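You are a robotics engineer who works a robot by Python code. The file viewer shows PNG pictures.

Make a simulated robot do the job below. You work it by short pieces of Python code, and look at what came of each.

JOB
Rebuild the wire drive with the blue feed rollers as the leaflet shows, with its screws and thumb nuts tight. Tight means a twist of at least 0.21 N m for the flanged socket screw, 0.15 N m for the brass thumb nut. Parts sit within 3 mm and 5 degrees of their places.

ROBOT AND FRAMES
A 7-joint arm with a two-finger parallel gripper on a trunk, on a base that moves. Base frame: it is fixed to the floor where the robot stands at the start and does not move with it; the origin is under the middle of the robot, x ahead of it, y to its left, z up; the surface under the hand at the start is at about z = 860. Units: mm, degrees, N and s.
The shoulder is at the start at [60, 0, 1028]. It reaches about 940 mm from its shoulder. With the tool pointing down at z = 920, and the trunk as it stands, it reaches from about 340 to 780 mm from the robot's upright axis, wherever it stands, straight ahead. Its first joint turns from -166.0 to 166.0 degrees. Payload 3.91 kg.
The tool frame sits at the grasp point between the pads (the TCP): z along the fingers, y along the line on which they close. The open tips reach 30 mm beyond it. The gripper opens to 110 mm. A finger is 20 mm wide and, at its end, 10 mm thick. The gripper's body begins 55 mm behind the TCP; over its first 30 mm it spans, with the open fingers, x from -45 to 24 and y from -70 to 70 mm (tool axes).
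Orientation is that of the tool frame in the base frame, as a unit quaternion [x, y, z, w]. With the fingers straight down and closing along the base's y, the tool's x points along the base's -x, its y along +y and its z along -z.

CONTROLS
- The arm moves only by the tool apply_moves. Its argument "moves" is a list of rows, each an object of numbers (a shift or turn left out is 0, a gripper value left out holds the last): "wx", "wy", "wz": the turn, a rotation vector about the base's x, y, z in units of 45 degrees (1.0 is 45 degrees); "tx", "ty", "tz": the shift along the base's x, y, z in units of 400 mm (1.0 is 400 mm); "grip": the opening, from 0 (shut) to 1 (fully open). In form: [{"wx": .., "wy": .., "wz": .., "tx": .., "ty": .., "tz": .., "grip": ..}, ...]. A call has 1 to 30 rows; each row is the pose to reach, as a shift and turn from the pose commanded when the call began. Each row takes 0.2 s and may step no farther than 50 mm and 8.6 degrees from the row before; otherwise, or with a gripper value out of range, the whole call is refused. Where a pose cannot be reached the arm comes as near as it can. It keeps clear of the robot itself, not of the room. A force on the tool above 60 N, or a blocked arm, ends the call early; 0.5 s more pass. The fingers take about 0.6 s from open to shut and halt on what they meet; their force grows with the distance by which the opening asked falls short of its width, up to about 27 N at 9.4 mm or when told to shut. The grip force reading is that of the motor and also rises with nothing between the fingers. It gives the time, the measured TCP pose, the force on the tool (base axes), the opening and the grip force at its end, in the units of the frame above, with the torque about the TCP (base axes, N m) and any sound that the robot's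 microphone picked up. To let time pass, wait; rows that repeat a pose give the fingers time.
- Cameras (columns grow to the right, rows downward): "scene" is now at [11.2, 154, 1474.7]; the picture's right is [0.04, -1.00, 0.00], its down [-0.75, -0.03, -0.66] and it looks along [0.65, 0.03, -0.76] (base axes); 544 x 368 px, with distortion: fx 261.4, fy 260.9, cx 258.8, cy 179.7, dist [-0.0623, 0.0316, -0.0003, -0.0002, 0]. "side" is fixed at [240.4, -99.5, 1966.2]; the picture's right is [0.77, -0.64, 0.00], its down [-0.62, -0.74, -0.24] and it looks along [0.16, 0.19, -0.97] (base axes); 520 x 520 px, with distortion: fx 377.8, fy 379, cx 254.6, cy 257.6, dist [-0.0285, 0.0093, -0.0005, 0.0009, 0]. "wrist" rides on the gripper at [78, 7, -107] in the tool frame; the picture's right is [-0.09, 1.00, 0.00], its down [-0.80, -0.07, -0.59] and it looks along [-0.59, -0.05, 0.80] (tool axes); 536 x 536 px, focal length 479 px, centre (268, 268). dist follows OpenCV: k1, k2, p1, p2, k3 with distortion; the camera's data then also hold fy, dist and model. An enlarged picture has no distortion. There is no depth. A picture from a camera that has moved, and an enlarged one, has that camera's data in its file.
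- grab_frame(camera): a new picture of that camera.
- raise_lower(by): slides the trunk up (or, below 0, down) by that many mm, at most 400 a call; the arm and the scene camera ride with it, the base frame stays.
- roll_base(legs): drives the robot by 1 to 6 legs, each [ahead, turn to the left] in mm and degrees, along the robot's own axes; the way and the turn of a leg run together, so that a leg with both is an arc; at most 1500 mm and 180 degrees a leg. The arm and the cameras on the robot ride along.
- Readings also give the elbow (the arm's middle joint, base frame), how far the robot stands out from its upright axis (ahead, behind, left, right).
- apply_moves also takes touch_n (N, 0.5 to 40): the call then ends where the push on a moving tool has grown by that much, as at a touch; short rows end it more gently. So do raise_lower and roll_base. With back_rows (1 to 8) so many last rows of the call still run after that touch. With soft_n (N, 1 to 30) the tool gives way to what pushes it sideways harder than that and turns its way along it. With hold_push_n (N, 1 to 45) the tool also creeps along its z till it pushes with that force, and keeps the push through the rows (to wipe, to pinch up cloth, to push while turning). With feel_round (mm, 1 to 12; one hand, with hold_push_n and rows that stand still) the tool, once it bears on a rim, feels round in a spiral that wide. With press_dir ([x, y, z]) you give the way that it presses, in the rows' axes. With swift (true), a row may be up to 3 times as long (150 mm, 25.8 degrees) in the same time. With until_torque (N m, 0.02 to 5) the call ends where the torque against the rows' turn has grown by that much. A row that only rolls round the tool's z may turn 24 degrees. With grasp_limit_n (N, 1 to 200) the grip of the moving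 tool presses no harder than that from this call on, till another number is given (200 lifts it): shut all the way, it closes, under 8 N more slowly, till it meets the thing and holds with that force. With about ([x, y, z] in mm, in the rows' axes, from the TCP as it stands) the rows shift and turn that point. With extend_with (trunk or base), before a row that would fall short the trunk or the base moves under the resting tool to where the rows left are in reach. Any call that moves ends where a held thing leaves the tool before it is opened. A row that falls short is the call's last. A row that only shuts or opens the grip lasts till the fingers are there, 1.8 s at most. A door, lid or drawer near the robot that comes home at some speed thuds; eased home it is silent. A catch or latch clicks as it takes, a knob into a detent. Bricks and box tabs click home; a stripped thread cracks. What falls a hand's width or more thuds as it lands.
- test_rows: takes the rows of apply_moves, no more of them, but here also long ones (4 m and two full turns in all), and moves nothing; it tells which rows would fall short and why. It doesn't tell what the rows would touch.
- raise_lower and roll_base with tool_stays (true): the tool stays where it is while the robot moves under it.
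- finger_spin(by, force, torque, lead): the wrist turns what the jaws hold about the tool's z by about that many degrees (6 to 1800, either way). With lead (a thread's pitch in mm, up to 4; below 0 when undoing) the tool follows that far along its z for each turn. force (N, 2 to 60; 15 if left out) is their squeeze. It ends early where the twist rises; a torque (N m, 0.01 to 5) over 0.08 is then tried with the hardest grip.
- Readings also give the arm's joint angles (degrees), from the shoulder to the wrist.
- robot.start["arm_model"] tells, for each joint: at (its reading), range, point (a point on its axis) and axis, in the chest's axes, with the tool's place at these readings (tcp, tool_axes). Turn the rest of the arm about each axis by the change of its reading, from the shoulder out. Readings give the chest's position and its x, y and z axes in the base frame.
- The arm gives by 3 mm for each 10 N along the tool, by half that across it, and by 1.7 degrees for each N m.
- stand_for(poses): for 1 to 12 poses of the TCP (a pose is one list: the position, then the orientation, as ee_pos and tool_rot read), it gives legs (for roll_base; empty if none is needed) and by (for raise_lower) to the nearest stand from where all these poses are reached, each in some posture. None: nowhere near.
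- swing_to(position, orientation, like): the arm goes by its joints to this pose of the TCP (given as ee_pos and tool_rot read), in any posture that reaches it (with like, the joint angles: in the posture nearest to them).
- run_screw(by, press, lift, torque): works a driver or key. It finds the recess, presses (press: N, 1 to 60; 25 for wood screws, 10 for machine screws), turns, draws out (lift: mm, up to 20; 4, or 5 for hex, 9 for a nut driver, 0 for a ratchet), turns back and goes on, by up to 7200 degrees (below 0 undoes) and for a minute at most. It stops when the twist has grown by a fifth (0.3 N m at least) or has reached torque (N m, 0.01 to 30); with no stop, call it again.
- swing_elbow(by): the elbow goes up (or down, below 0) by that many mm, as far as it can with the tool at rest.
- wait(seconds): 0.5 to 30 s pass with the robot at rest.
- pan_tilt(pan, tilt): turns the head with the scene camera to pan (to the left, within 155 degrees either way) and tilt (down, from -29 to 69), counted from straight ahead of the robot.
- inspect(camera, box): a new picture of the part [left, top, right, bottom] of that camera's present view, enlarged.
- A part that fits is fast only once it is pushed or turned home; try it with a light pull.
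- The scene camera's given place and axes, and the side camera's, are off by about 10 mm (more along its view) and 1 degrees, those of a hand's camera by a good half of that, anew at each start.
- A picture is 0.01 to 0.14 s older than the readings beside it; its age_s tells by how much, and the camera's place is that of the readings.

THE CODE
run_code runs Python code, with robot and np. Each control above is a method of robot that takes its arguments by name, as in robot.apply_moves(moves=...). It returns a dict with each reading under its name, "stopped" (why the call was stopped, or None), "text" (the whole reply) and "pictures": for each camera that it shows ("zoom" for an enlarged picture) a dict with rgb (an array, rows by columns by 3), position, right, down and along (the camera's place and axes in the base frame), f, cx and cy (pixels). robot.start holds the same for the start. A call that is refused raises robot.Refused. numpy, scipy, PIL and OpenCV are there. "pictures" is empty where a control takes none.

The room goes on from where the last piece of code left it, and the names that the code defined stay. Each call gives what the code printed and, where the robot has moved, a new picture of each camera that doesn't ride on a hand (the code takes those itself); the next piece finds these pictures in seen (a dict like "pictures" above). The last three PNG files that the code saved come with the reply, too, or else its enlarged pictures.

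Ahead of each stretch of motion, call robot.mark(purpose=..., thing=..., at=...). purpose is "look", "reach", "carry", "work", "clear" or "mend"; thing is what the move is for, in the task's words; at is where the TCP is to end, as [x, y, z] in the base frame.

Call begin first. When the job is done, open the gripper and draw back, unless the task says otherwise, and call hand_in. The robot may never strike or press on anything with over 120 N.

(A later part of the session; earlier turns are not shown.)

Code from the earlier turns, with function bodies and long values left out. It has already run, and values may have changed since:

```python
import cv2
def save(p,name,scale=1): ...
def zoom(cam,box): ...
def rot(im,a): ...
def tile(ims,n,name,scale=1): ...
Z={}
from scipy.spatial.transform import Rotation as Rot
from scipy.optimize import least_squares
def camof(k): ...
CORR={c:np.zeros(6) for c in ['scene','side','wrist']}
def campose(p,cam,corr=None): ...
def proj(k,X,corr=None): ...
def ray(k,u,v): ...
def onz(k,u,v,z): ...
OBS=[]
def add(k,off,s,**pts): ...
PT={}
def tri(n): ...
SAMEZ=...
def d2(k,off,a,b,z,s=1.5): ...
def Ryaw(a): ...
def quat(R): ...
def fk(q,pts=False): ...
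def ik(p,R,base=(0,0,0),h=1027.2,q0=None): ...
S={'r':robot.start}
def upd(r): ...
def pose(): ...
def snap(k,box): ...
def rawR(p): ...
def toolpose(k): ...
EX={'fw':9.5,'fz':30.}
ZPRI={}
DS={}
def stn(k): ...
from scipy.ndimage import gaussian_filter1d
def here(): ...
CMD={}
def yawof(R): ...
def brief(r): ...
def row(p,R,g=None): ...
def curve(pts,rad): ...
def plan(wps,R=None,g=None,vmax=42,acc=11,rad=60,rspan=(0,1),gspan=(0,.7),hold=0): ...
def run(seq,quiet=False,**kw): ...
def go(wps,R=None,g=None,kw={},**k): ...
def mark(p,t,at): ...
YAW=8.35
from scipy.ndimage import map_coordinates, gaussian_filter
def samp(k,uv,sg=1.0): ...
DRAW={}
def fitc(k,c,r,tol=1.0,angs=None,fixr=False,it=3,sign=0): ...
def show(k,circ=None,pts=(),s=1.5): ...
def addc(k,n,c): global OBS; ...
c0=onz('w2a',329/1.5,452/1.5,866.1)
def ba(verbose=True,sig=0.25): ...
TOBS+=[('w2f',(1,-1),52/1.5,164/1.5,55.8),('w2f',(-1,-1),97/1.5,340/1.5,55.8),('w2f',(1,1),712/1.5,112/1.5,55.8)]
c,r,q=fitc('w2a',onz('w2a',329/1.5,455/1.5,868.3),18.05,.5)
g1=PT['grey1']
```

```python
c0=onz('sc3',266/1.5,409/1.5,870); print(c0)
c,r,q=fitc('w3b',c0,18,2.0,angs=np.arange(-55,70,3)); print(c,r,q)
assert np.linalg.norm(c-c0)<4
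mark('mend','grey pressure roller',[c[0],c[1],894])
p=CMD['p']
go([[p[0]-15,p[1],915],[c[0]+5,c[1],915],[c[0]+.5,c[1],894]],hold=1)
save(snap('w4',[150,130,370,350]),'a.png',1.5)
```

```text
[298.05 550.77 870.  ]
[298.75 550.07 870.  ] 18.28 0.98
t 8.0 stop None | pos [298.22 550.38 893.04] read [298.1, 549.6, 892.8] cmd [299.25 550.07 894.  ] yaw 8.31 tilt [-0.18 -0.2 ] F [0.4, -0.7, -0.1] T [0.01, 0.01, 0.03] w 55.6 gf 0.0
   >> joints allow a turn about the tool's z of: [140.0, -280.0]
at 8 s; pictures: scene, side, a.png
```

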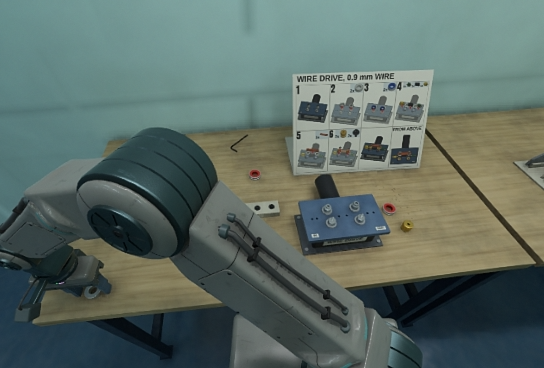

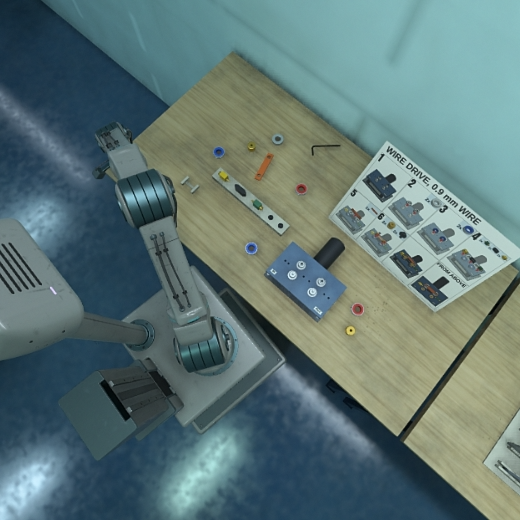

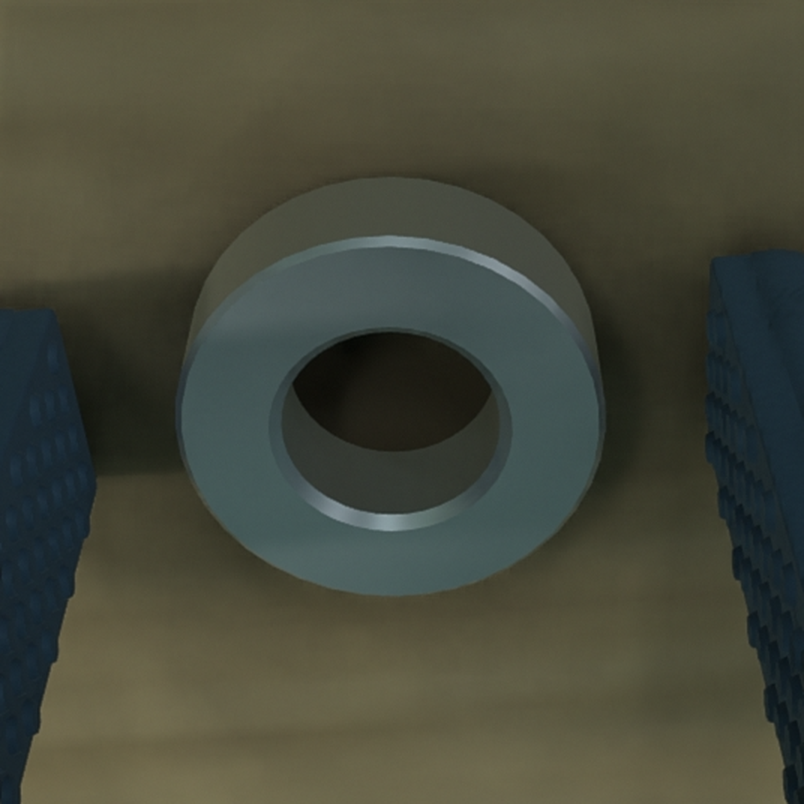

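```python
def cpts(k,pts,z,off=(0,0),s=1.5):
    P=np.array([onz(k,(u-off[0])/s,(v-off[1])/s,z) for u,v in pts]); A=np.c_[2*P[:,:2],np.ones(len(P))]
    x=np.linalg.lstsq(A,(P[:,:2]**2).sum(1),rcond=None)[0]; return np.array([x[0],x[1],z]),float(np.sqrt(x[2]+x[0]**2+x[1]**2))
def intool(k,X): p,R=toolpose(k); return R.T@(np.asarray(X)-p)
c,r=cpts('w4',[(390,327),(269,428),(391,530),(512,428)],870); print(c,r,intool('w4',c))
c,r=cpts('w4',[(390,247),(182,420),(391,596),(599,420)],870); print(c,r,intool('w4',c))
def grip(g,**kw): return run([(CMD['p'],CMD['R'],g)],**kw)
mark('reach','grey pressure roller',CMD['p'])
r=grip(0)
assert 30<r['width']<39
a=snap('w5',[150,130,370,350])
t=PT['pBL']; p=CMD['p']
mark('carry','grey pressure roller',[t[0],t[1],969])
go([[p[0],p[1],975],[t[0]-20,t[1]+50,1030],[t[0],t[1],1003]],rad=70,hold=1)
tile([a,snap('w6',[0,0,536,536]),snap('w6a',[130,90,390,350]),snap('w6b',[0,80,260,340])],2,'a.png',1.5)
save(snap('w6c',[276,0,536,260]),'b.png',1.5)
```

```text
[299.51 550.54 870.  ] 10.576269082056804 [-1.38  0.04 23.03]
[299.62 550.55 870.  ] 18.134198539080494 [-1.49  0.04 23.03]
t 8.7 stop None | pos [298.31 550.68 893.32] read [298.1, 549.9, 893.1] cmd [299.25 550.07 894.  ] yaw 8.30 tilt [-0.19 -0.2 ] F [0.2, 0.6, 0.9] T [0.0, 0.01, 0.0] w 35.6 gf 27.3
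   >> mean force: [-0.04, 0.29, 0.22]
   >> joints allow a turn about the tool's z of: [140.0, -280.0]
t 13.1 stop None | pos [ 495.07    0.85 1002.21] read [494.7, 1.1, 1001.4] cmd [ 495.53    2.06 1003.  ] yaw 8.24 tilt [-0.21 -0.06] F [-0.4, -0.5, -1.3] T [0.04, -0.02, -0.03] w 35.6 gf 26.6
   >> joints allow a turn about the tool's z of: [180.0, -160.0]
at 13 s; pictures: scene, side, a.png, b.png
```

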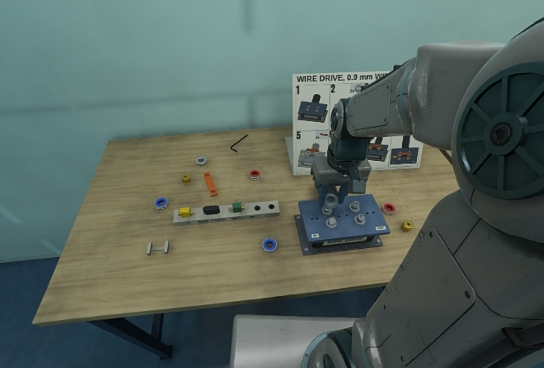

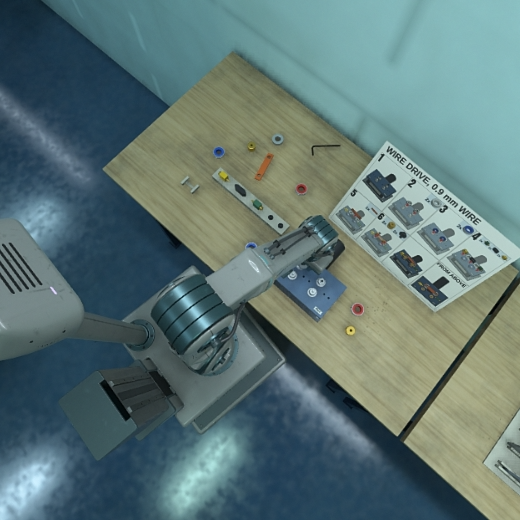

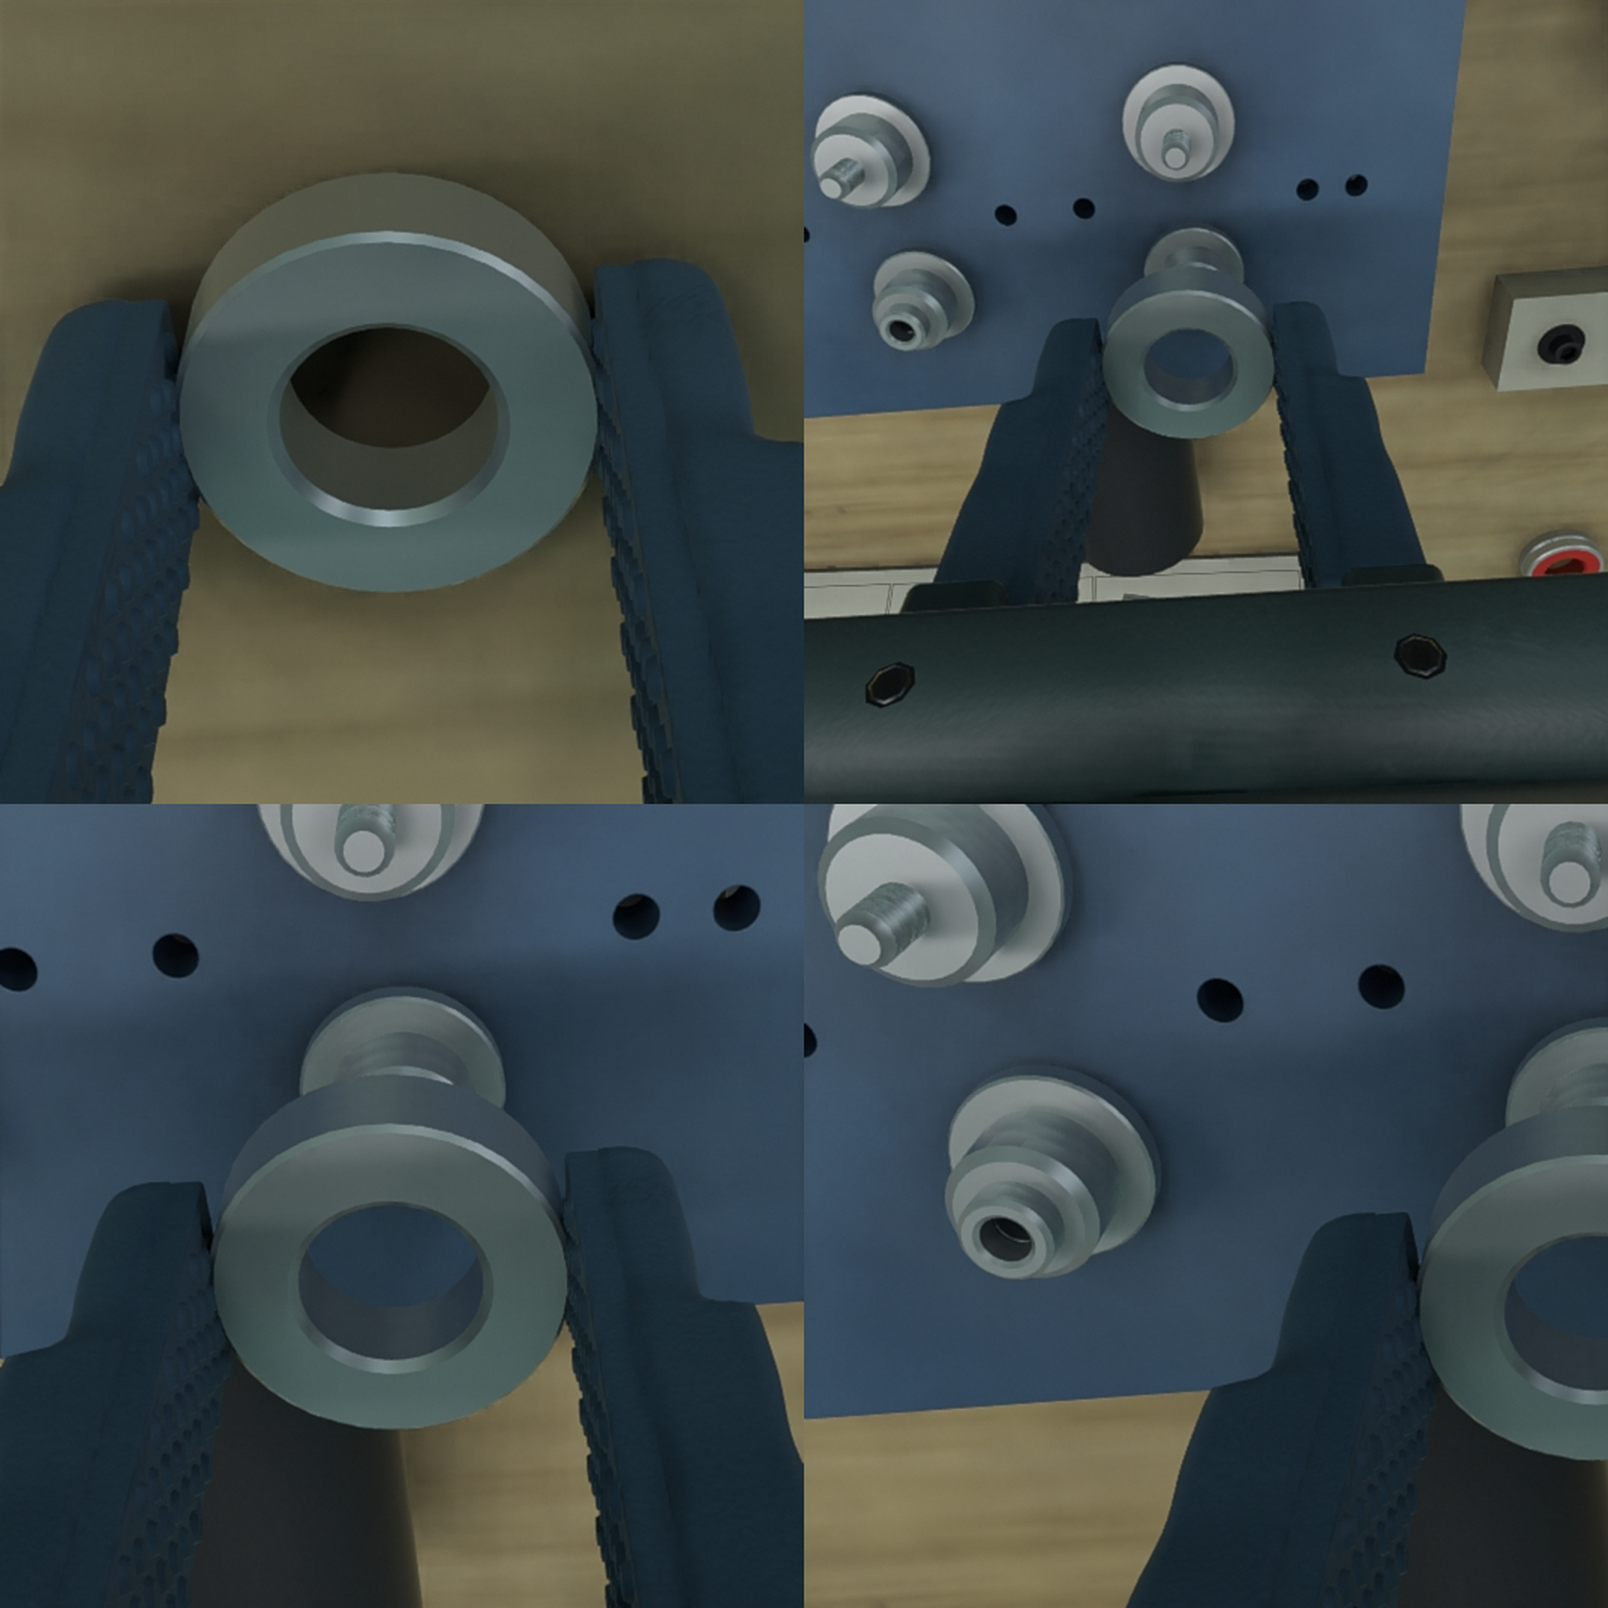

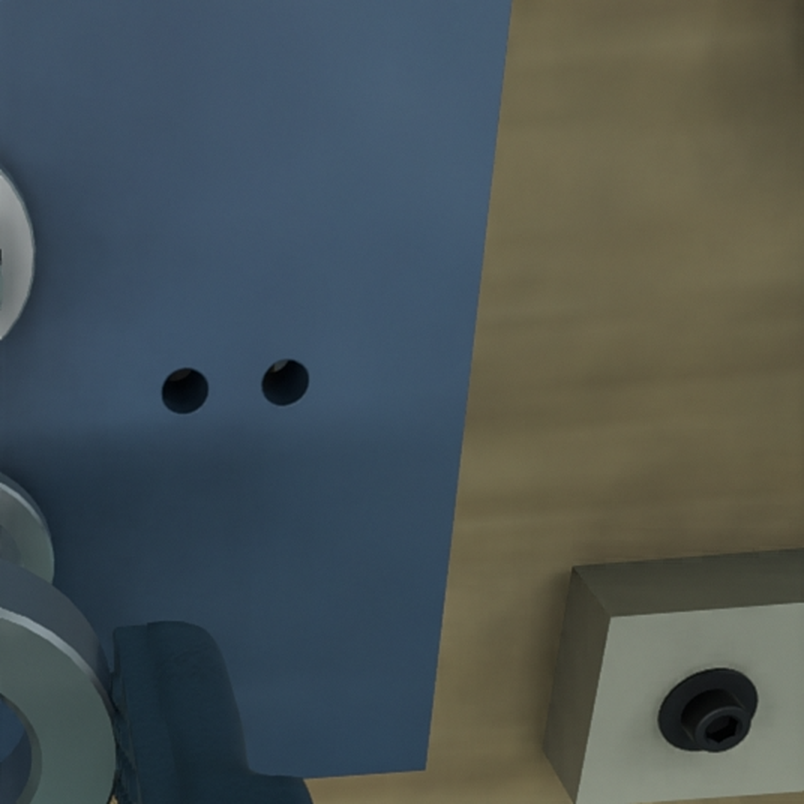

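```python
add('w6a',(0,804),1.5,h1=(737,907.5),h2=(636.5,916.5),h3=(176,955.5),pFL=(362.5,852))
add('w6b',(804,804),1.5,h4=(1220.5,1000.5),h3=(1381.5,987),pFL=(1568.5,883),pFR=(859,945),pBR=(1004,1241))
add('w6c',(0,0),1.5,cBL=(426,769),rFR=(611,618),s2=(721.5,729.5))
ba()
for pts in ([(390,323),(267,424),(390,526),(510,424)],[(390,243),(181,416),(390,592),(596,416)]):
    c,r=cpts('w5',pts,PT['grey1'][2]); print(c,r,intool('w5',c))
hz=toolpose('w5')[0][2]-PT['grey1'][2]
c,r=cpts('w6a',[(391,1201),(288,1287),(391,1373),(493,1287)],toolpose('w6a')[0][2]-hz,(0,804)); print(c,r,intool('w6a',c))
a=snap('sc6',[305,185,365,226]); save(show('sc6',[(c,r),(c,18)],[PT['pBL'],PT['pBR']],2),'a.png')
```

```text
res si_drive cFL [-0.08 -2.81]
{'scene': array([ 1.79, -7.35,  3.95,  0.52, -0.2 ,  0.73]), 'side': array([-1.41, -2.47, -4.76,  0.16,  0.06, -0.36]), 'wrist': array([ 3.27, -6.03, -0.26,  0.36,  0.24, -0.07])} {'fw': 9.48, 'fz': 29.96, 'fb': 0.7} 0.612654664359295
station offsets max [0.51 0.4  0.09]
{'bBL': [515.2, 64.5, 869.5], 'bFL': [420.6, 50.1, 868.8], 'barF': [670.2, 344.0, 863.7], 'barN': [604.1, 315.1, 863.7], 'blue1': [430.6, 142.8, 869.9], 'blue2': [554.4, 459.8, 869.9], 'cBL': [524.6, 70.6, 930.8], 'cBR': [553.9, -127.8, 930.8], 'cFL': [409.9, 54.0, 930.8], 'cFR': [438.9, -144.4, 930.8], 'grey1': [371.4, 545.9, 869.9], 'grey2': [733.0, 374.5, 869.9], 'h1': [470.5, 40.5, 930.8], 'h2': [472.3, 28.6, 930.8], 'h3': [480.4, -27.0, 930.8], 'h4': [483.4, -46.9, 930.8], 'h5': [491.4, -100.5, 930.8], 'h6': [493.8, -116.5, 930.8], 'nut1': [647.7, 406.3, 881.1], 'nut2': [493.0, -226.6, 881.1], 'pBL': [495.5, 1.7, 952.7], 'pBR': [506.1, -70.0, 952.7], 'pFL': [457.9, -3.9, 958.4], 'pFR': [468.3, -75.4, 958.5], 'rBL': [523.0, 410.0, 878.2], 'rBR': [565.2, 122.0, 878.2], 'rFL':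 [483.4, 404.2, 878.2], 'rFR': [525.7, 116.3, 878.2], 'red1': [675.3, 192.3, 869.9], 'red2': [552.9, -196.4, 869.9], 's1': [536.5, 178.8, 885.3], 's2': [542.5, 138.9, 885.3]}
[299.43 550.66 869.9 ] 10.580951661811229 [-1.2  -0.12 23.42]
[299.54 550.68 869.9 ] 18.09842587864305 [-1.31 -0.11 23.42]
[496.2    0.87 978.78] 10.571033309008593 [-1.21 -0.12 23.42]
at 13 s; pictures: a.png
```

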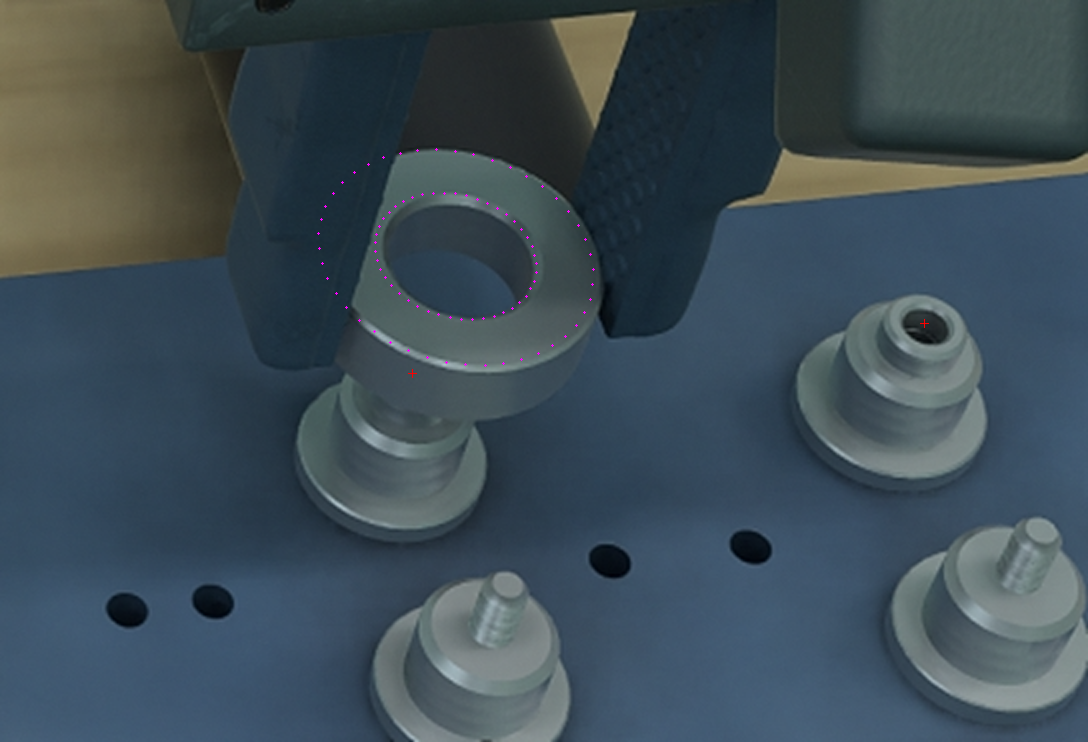

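```python
def aim(t,h,z):
    p,R=here(); q=p+R@np.array(h,float); e=np.array([t[0]-q[0],t[1]-q[1],z-p[2]]); print('  aim err',e); return CMD['p']+e
def down(p1,step=3,first=1.5,**kw):
    p0=CMD['p']; n=max(1,int(np.ceil((p0[2]-first-p1[2])/step)))
    seq=[(np.array([p1[0],p1[1],z]),CMD['R'],None) for z in np.linspace(p0[2]-first,p1[2],n+1)]
    return run(seq,**kw)
h=[-1.25,-.12,23.4]; t=PT['pBL']
go([aim(t,h,985)],acc=6)
r=down(aim(t,h,967),touch_n=4)
tile([snap('w7',[130,90,390,350]),snap('sc7',[305,185,365,226])],2,'a.png',1.5)
```

```text
aim err [ -0.69   0.86 -17.21]
t 14.3 stop None | pos [494.73   3.36 985.26] read [493.6, 3.2, 983.3] cmd [494.83   2.93 985.79] yaw 8.42 tilt [-0.17 -0.08] F [-0.2, 0.1, -0.4] T [0.0, 0.02, 0.01] w 35.6 gf 26.8
   >> joints allow a turn about the tool's z of: [180.0, -160.0]
  aim err [ -0.36  -1.65 -18.26]
t 15.7 stop stopped in row 4: the force on the tool changed by as much as was asked; the commanded pose now lies on the row's line, as far along as the tool got | pos [493.76   1.74 980.83] read [493.6, 2.2, 980.5] cmd [493.76   1.74 980.83] yaw 8.42 tilt [-0.05  0.02] F [0.9, 0.8, 0.1] T [0.04, -0.06, 0.02] w 35.6 gf 26.8
   >> joints allow a turn about the tool's z of: [180.0, -160.0]
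   >> stopped in row 4: the force on the tool changed by as much as was asked; the commanded pose now lies on the row's line, as far along as the tool got
at 16 s; pictures: scene, side, a.png
```

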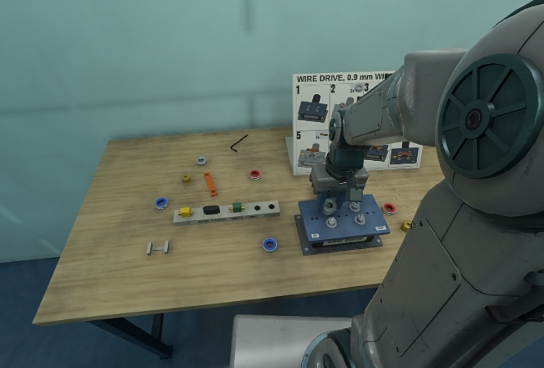

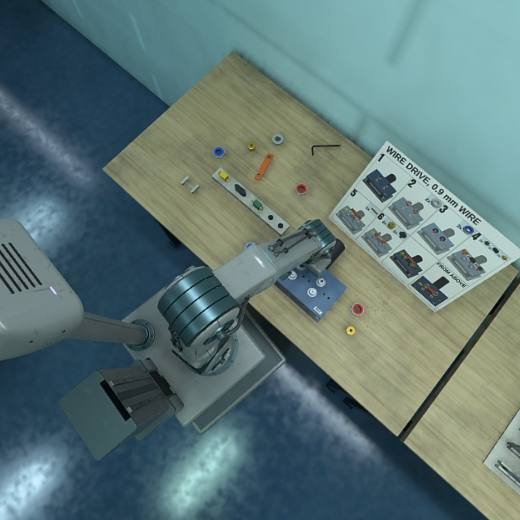

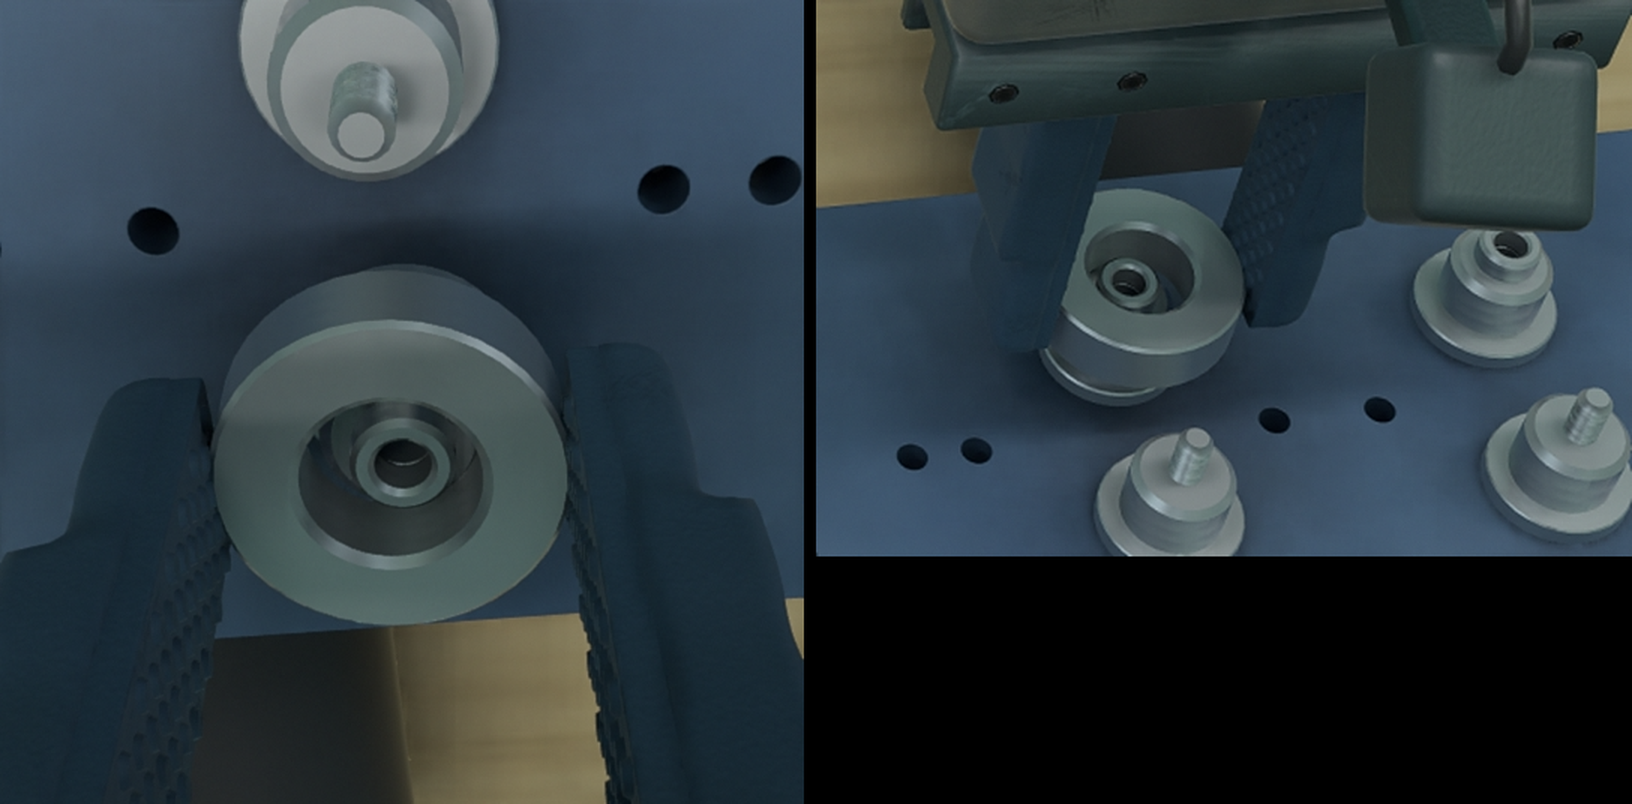

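```python
def off(k,o=(0,0),s=1.5,**pts):
    E=[]
    for n,(u,v) in pts.items():
        e=onz(k,(u-o[0])/s,(v-o[1])/s,PT[n][2])-PT[n]; E.append(e); print(n,e)
    return np.mean(E,0)
off('w7',h1=(775,180),h2=(663.5,189),h3=(153,231),pFL=(361,135),pBL=(402.5,466))
c,r=cpts('w7',[(391,397),(288,483),(391,570),(493,483)],toolpose('w7')[0][2]-hz); print(c,r,intool('w7',c))
print(S['r']['text'])
q=np.array(S['r']['joint angles']); print(fk(q)[0]+S['r']['chest position'])
for i in range(3): print(here()[0])
```

```text
h1 [-0.36  1.55  0.  ]
h2 [-0.38  1.51  0.  ]
h3 [-0.22  1.27  0.  ]
pFL [-0.32  1.4   0.  ]
pBL [-0.15  1.27  0.  ]
[495.03   1.81 957.41] 10.61643474710574 [-1.28 -0.13 23.42]
t: 15.7
ee_pos: [493.6, 2.2, 980.5]
tool_rot: [-0.074, 0.997, 0.001, 0.0]
wrist_force: [0.9, 0.8, 0.1]
ft_torque: [0.04, -0.06, 0.02]
width: 35.6
gripper_force: 26.8
joint angles: [-13.1, 3.9, -13.3, 130.8, 1.3, 45.4, -9.4]
elbow: [217.7, 8.4, 1404.0]
joints allow a turn about the tool's z of: [180.0, -160.0]
trunk travel left (down, up): [-473.0, 137.0]
robot x, y, heading: [95.7, 1.1, 0.0]
stands out: [446.0, 250.0, 258.0, 258.0]
chest position: [95.1, -0.0, 1026.5]
chest axes: [[1.0, 0.0003, -0.0001], [-0.0003, 1.0, -0.0002], [0.0001, 0.0002, 1.0]]
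head pan, tilt: [2.5, 49.0]
stopped in row 4: the force on the tool changed by as much as was asked; the commanded pose now lies on the row's line, as far along as the tool got
[493.87   1.42 979.45]
[493.76   1.74 980.83]
[493.76   1.74 980.83]
[493.76   1.74 980.83]
at 16 s; pictures: none, as the robot has not moved
```

```python
def run(seq,quiet=False,**kw):
    p0=CMD['p'].copy()
    r=upd(robot.apply_moves(moves=[row(*s) for s in seq],**kw))
    CMD['p'],CMD['R']=np.array(seq[-1][0],float),seq[-1][1]
    if 'hold_push_n' in kw or 'soft_n' in kw: CMD['p']=(here()[0]+np.array(r['ee_pos']))/2
    elif r['stopped']:
        m=(here()[0]+np.array(r['ee_pos']))/2; P=[p0]+[np.array(s[0],float) for s in seq]
        C=np.concatenate([np.linspace(a,b,40) for a,b in zip(P[:-1],P[1:])]); CMD['p']=C[np.linalg.norm((C-m)*[.3,.3,1],axis=1).argmin()]
    if not quiet: brief(r)
    return r
def brief(r):
    p,R=here()
    print('t',r['t'],'| pos',p,'read',r['ee_pos'],'cmd',CMD['p'],'yaw %.2f'%yawof(R),'tilt',np.degrees(R[:2,2]),'F',r['wrist_force'],'T',r['ft_torque'],'w',r['width'],'gf',r['gripper_force'])
    known=('t:','ee_pos','tool_rot','wrist_force:','ft_torque:','width','gripper_force','joint angles','joints allow','elbow','trunk travel','robot x','stands out','chest','head pan')
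    for l in r['text'].split('\n'):
        if not l.startswith(known): print('   >>',l)
CMD['p']=np.array([494.47,1.28,980.8])
r=down(CMD['p']+[0.3,1.15,-14],first=0.3,touch_n=5)
tile([snap('w8',[130,90,390,350]),snap('sc8',[305,185,365,226])],2,'a.png',1.5)
```

```text
t 17.6 | pos [494.74   1.94 969.98] read [494.4, 3.6, 969.0] cmd [494.77   2.43 969.47] yaw 8.32 tilt [-0.01 -0.12] F [0.5, 0.2, 0.5] T [-0.04, 0.01, 0.0] w 35.6 gf 27.5
   >> stopped in row 6: the force on the tool changed by as much as was asked; the commanded pose now lies on the row's line, as far along as the tool got
at 18 s; pictures: scene, side, a.png
```

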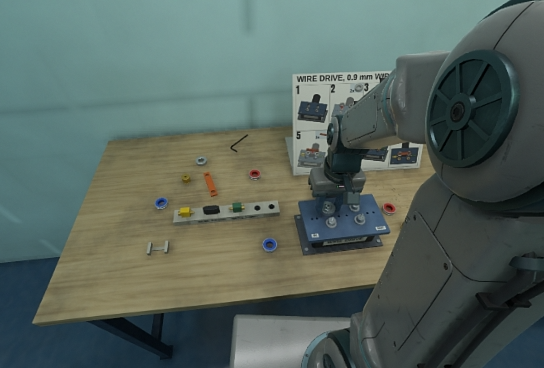

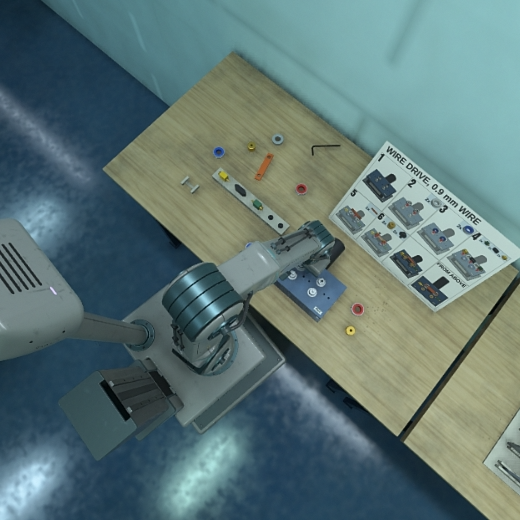

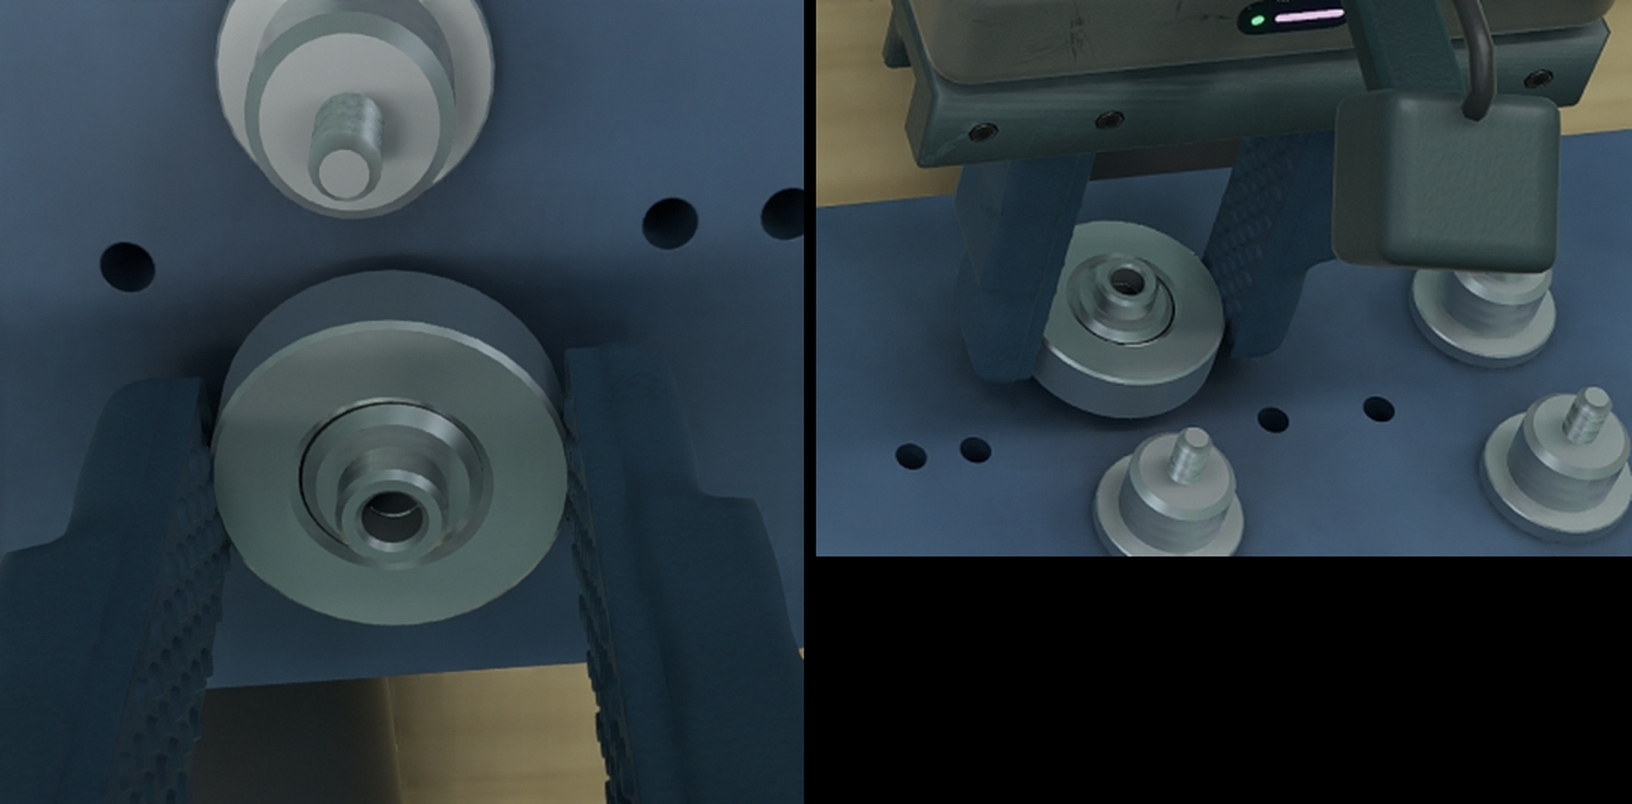

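```python
add('w7',(0,0),1.5,h1=(775,180),h2=(663.5,189),h3=(153,231),pFL=(361,135),pBL=(402.5,466))
add('w8',(0,0),1.5,h2=(670,223.5),h3=(127.5,267),pFL=(344,174),pBL=(392,521))
mark('clear','grey pressure roller',CMD['p']+[0,0,40])
grip(54)
t=PT['grey2']; p=CMD['p']
mark('reach','second grey pressure roller',[t[0],t[1],894])
go([[p[0],p[1],1030],[t[0],t[1],975],[t[0]+.5,t[1]+.3,894.3]],rad=45,hold=1)
BOX=[130,90,390,350]
save(snap('w9',BOX),'a.png',1.5)
c,r,q=fitc('w9',t,10.55,1.5); print(c,r,q,intool('w9',c))
```

```text
t 18.2 | pos [494.73   2.04 969.86] read [494.4, 3.7, 968.9] cmd [494.77   2.43 969.47] yaw 8.33 tilt [-0.02 -0.13] F [-0.5, -0.3, 0.5] T [0.01, 0.04, -0.03] w 53.8 gf 0.1
   >> mean force: [-0.28, -0.36, 0.28]
t 22.0 | pos [732.81 375.71 894.49] read [731.4, 375.7, 894.6] cmd [733.53 374.82 894.3 ] yaw 8.48 tilt [-0.08 -0.04] F [0.4, 0.4, -0.4] T [0.01, -0.02, -0.01] w 53.8 gf 0.2
[732.19 375.54 869.9 ] 10.59 0.9 [ 0.61 -0.07 24.6 ]
at 22 s; pictures: scene, side, a.png
```

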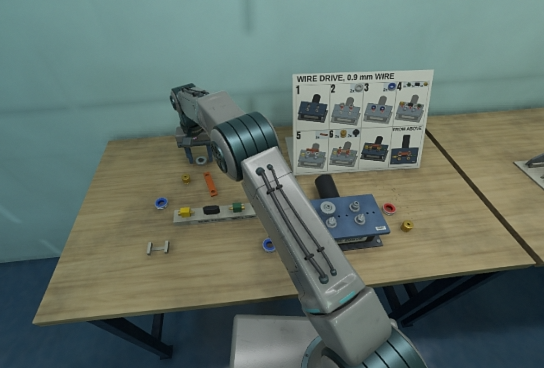

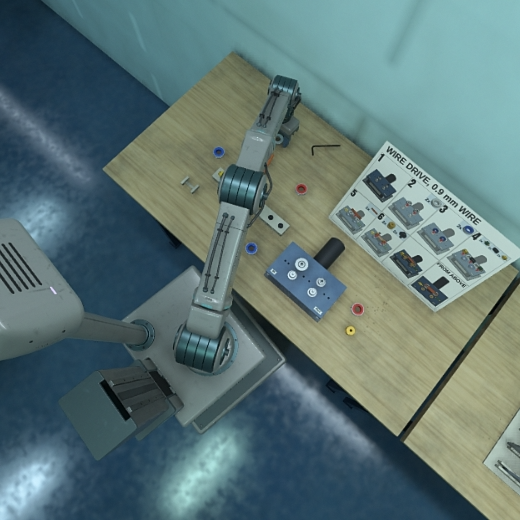

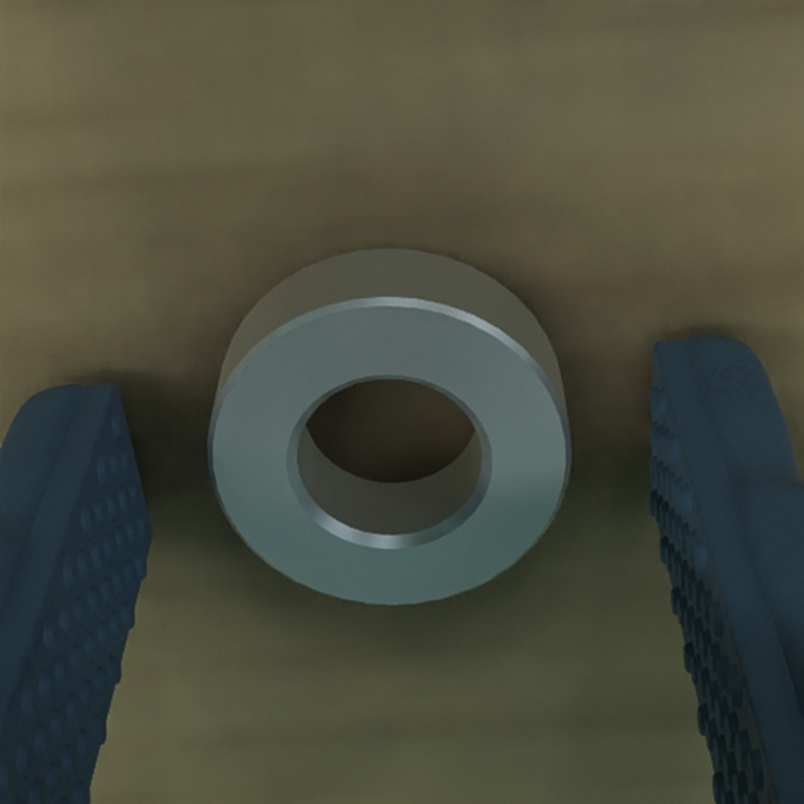

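```python
addc('w9','grey2',c)
r=grip(0); assert 33<r['width']<38
snap('w10',BOX); p,R=toolpose('w10'); c,rr,q=fitc('w10',p+R@[.6,-.1,24.6],10.55,1.0); h=intool('w10',c); print(h,rr,q)
t=PT['pBR']; p=CMD['p']; e=t-Ryaw(YAW)@h+[.4,.6,0]
mark('carry','second grey pressure roller',[e[0],e[1],970.5])
go([[p[0],p[1],975],[e[0],e[1],1040],[e[0],e[1],986]],rad=42,hold=1)
def loc(k,names=('h1','h2','h3','h4','h5','h6'),extra={},rec=True,qmin=.6):
    L={}
    for n in names:
        u,v=proj(k,PT[n])
        if not(8<u<528 and 8<v<528): continue
        try: c,r,q=fitc(k,PT[n],2.8,2.0,it=5,sign=1)
        except Exception: continue
        if q>qmin and abs(r-2.8)<.35: L[n]=proj(k,c); print('  ',n,c-PT[n],r,q)
        else: DRAW[k].pop()
    for n,uv in extra.items(): L[n]=np.array(uv)/1.5
    def f(d): return np.concatenate([(proj(k,PT[n]-d)-uv)/.7 for n,uv in L.items()]+[d/0.7])
    s=least_squares(f,np.zeros(3))
    if rec:
        for n,uv in L.items():
            OBS[:]=[o for o in OBS if not(o[0]==k and o[1]==n)]; OBS.append((k,n,*uv))
    print('true-read',s.x,'rms',np.sqrt(np.mean(s.fun[:-3]**2)) if L else None); return s.x
snap('w11',BOX); snap('w11b',[60,0,460,400])
d=loc('w11b')
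p,R=toolpose('w11'); c,rr,q=fitc('w11',p+R@h,10.55,.6); print(intool('w11',c),rr,q,'err',t-(c+d))
tile([show('w11',pts=[t-d]),show('w11b')],2,'a.png')
```

```text
t 23.0 | pos [733.01 375.42 894.39] read [731.6, 375.4, 894.5] cmd [733.53 374.82 894.3 ] yaw 8.48 tilt [-0.08 -0.04] F [-0.2, -0.7, 0.3] T [-0.02, 0.01, -0.01] w 35.8 gf 27.0
   >> mean force: [-0.26, 0.08, 0.31]
[ 0.3  -0.13 24.6 ] 10.62 0.94
t 27.1 | pos [505.41 -69.78 986.82] read [505.7, -69.6, 984.3] cmd [506.76 -69.25 986.  ] yaw 8.42 tilt [-0.13 -0.05] F [0.6, -1.1, -0.6] T [0.02, 0.01, 0.0] w 35.8 gf 27.6
   h3 [-0.13  1.46  0.  ] 2.76 0.9
   h4 [-0.16  1.39  0.  ] 2.76 0.94
   h5 [-0.21  1.22  0.  ] 2.75 0.94
   h6 [-0.26  1.16  0.  ] 2.74 0.93
true-read [ 0.32 -1.28 -0.34] rms 0.29217323673526907
[ 0.26 -0.13 24.6 ] 10.62 0.81 err [ 0.65  1.22 -9.16]
at 27 s; pictures: scene, side, a.png
```

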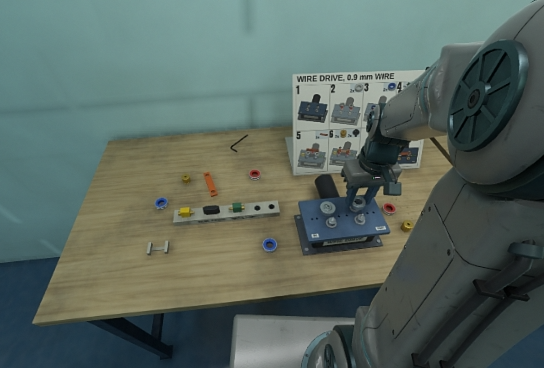

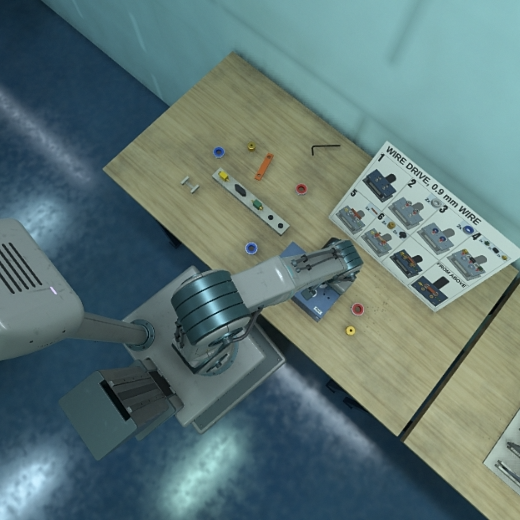

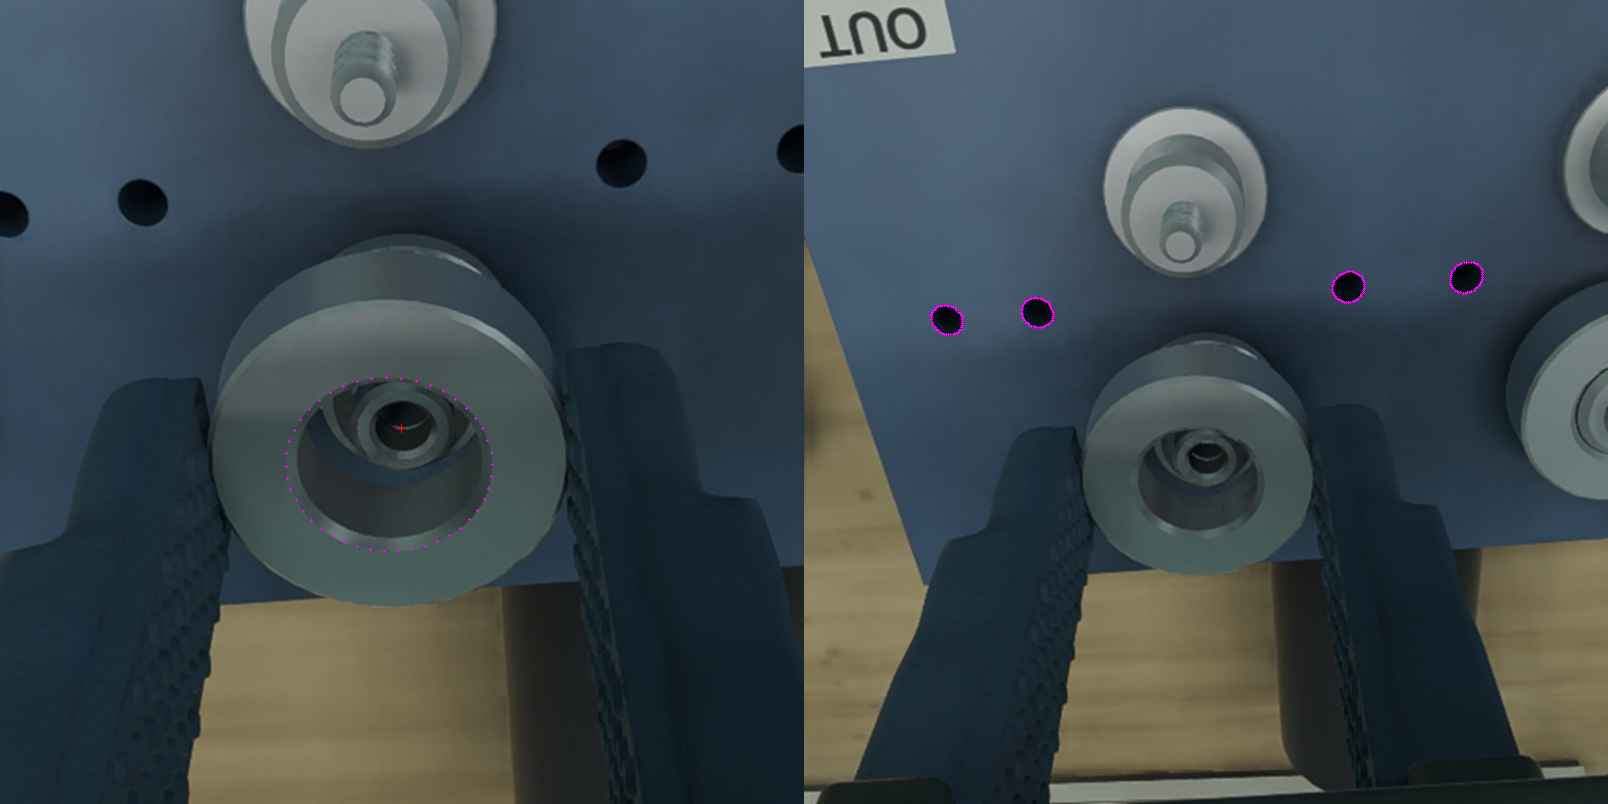

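```python
add('w11',(0,0),1.5,pFR=(363,100),pBR=(402.5,428))
r=down(CMD['p']+[0.6,1.3,-18],first=1,touch_n=5)
tile([snap('w12',BOX),snap('sc12',[320,185,380,226])],2,'a.png',1.5)
```

```text
t 29.2 | pos [506.39 -68.29 969.91] read [506.9, -67.4, 969.8] cmd [507.36 -67.95 969.89] yaw 8.44 tilt [-0.14 -0.01] F [0.8, -1.0, 0.7] T [0.05, -0.02, -0.02] w 35.8 gf 26.5
   >> stopped in row 7: the force on the tool changed by as much as was asked; the commanded pose now lies on the row's line, as far along as the tool got
at 29 s; pictures: scene, side, a.png
```

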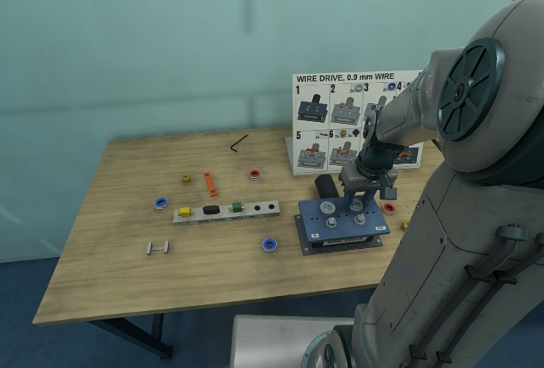

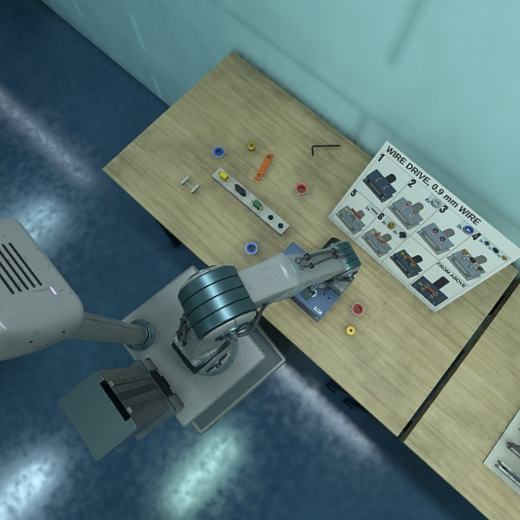

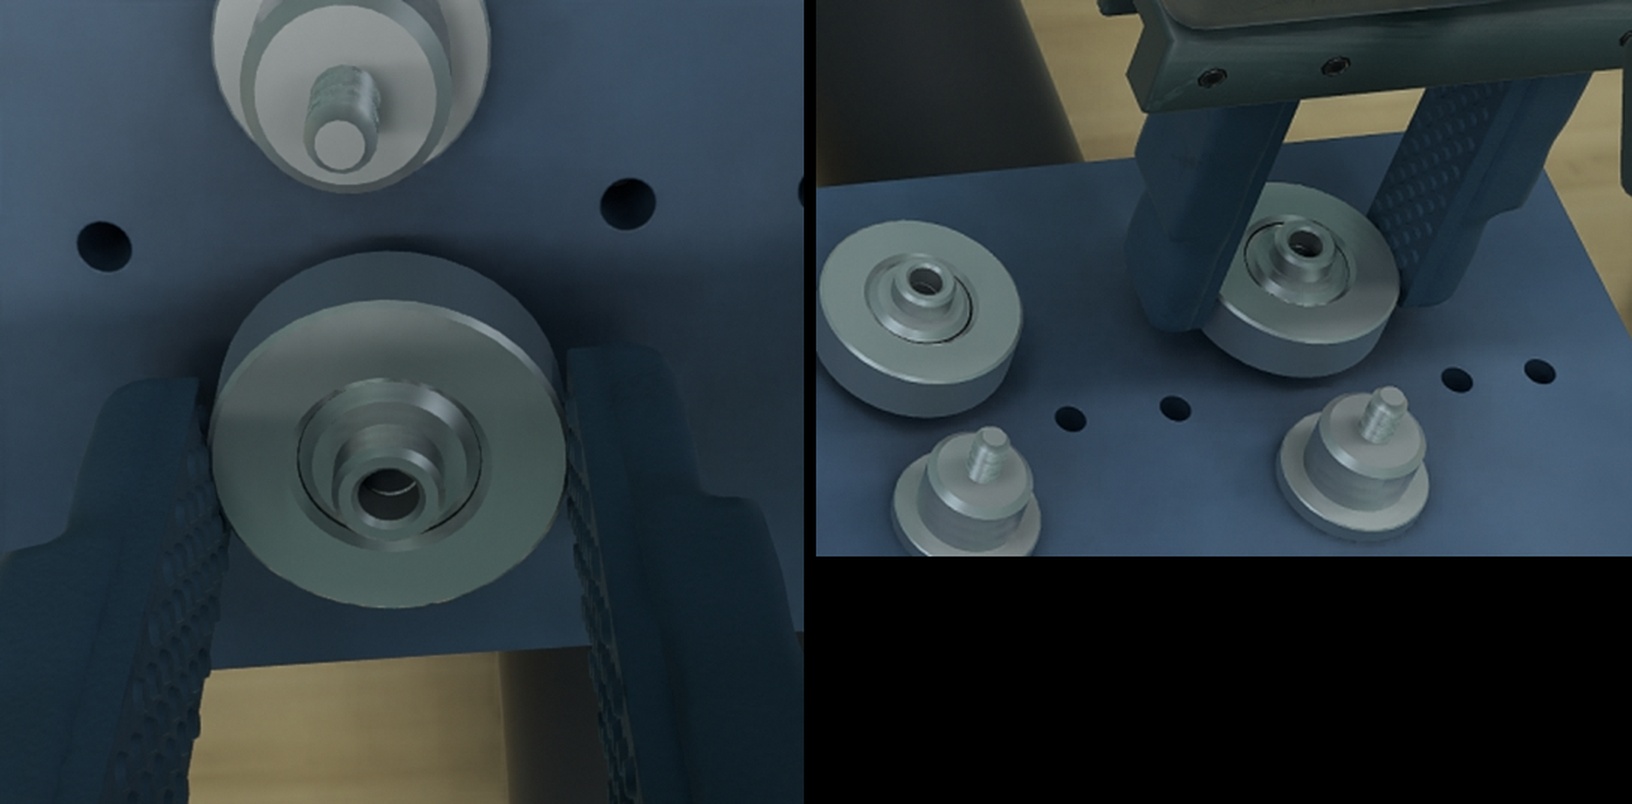

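```python
add('w12',(0,0),1.5,pFR=(340,145),pBR=(388,497),h4=(628,204),h5=(104.5,246.5))
mark('clear','second grey pressure roller',CMD['p']+[0,0,40])
grip(54)
t=PT['blue1']; p=CMD['p']
mark('reach','blue feed roller',[t[0],t[1],894])
seq=plan([[p[0],p[1],1025],[t[0],t[1],1015],[t[0]+.7,t[1]+.8,894]],rad=45,hold=1)
tr=robot.test_rows(moves=[row(*s) for s in seq])['text']; print(tr)
run(seq)
snap('w13',BOX)
c,r,q=fitc('w13',t,10.55,1.5); print(c,r,q,intool('w13',c)); print(fitc('w13',c,16.5,1))
save(show('w13'),'a.png')
```

```text
t 29.8 | pos [506.48 -68.19 969.8 ] read [506.9, -67.3, 969.7] cmd [507.36 -67.95 969.89] yaw 8.44 tilt [-0.15 -0.01] F [0.4, -1.0, 0.7] T [0.0, 0.0, 0.0] w 54.0 gf 0.1
   >> mean force: [0.07, -0.26, 0.11]
every row is in reach
t 32.8 | pos [430.65 141.79 895.01] read [429.9, 142.7, 893.2] cmd [431.35 143.62 894.  ] yaw 8.35 tilt [-0.06 -0.07] F [0.3, -0.3, -0.2] T [0.0, -0.05, 0.01] w 54.0 gf 0.0
[430.97 142.21 869.9 ] 9.53 1.0 [-0.42  0.4  25.11]
(array([431.63, 142.23, 869.9 ]), 16.75, 1.0)
at 33 s; pictures: scene, side, a.png
```

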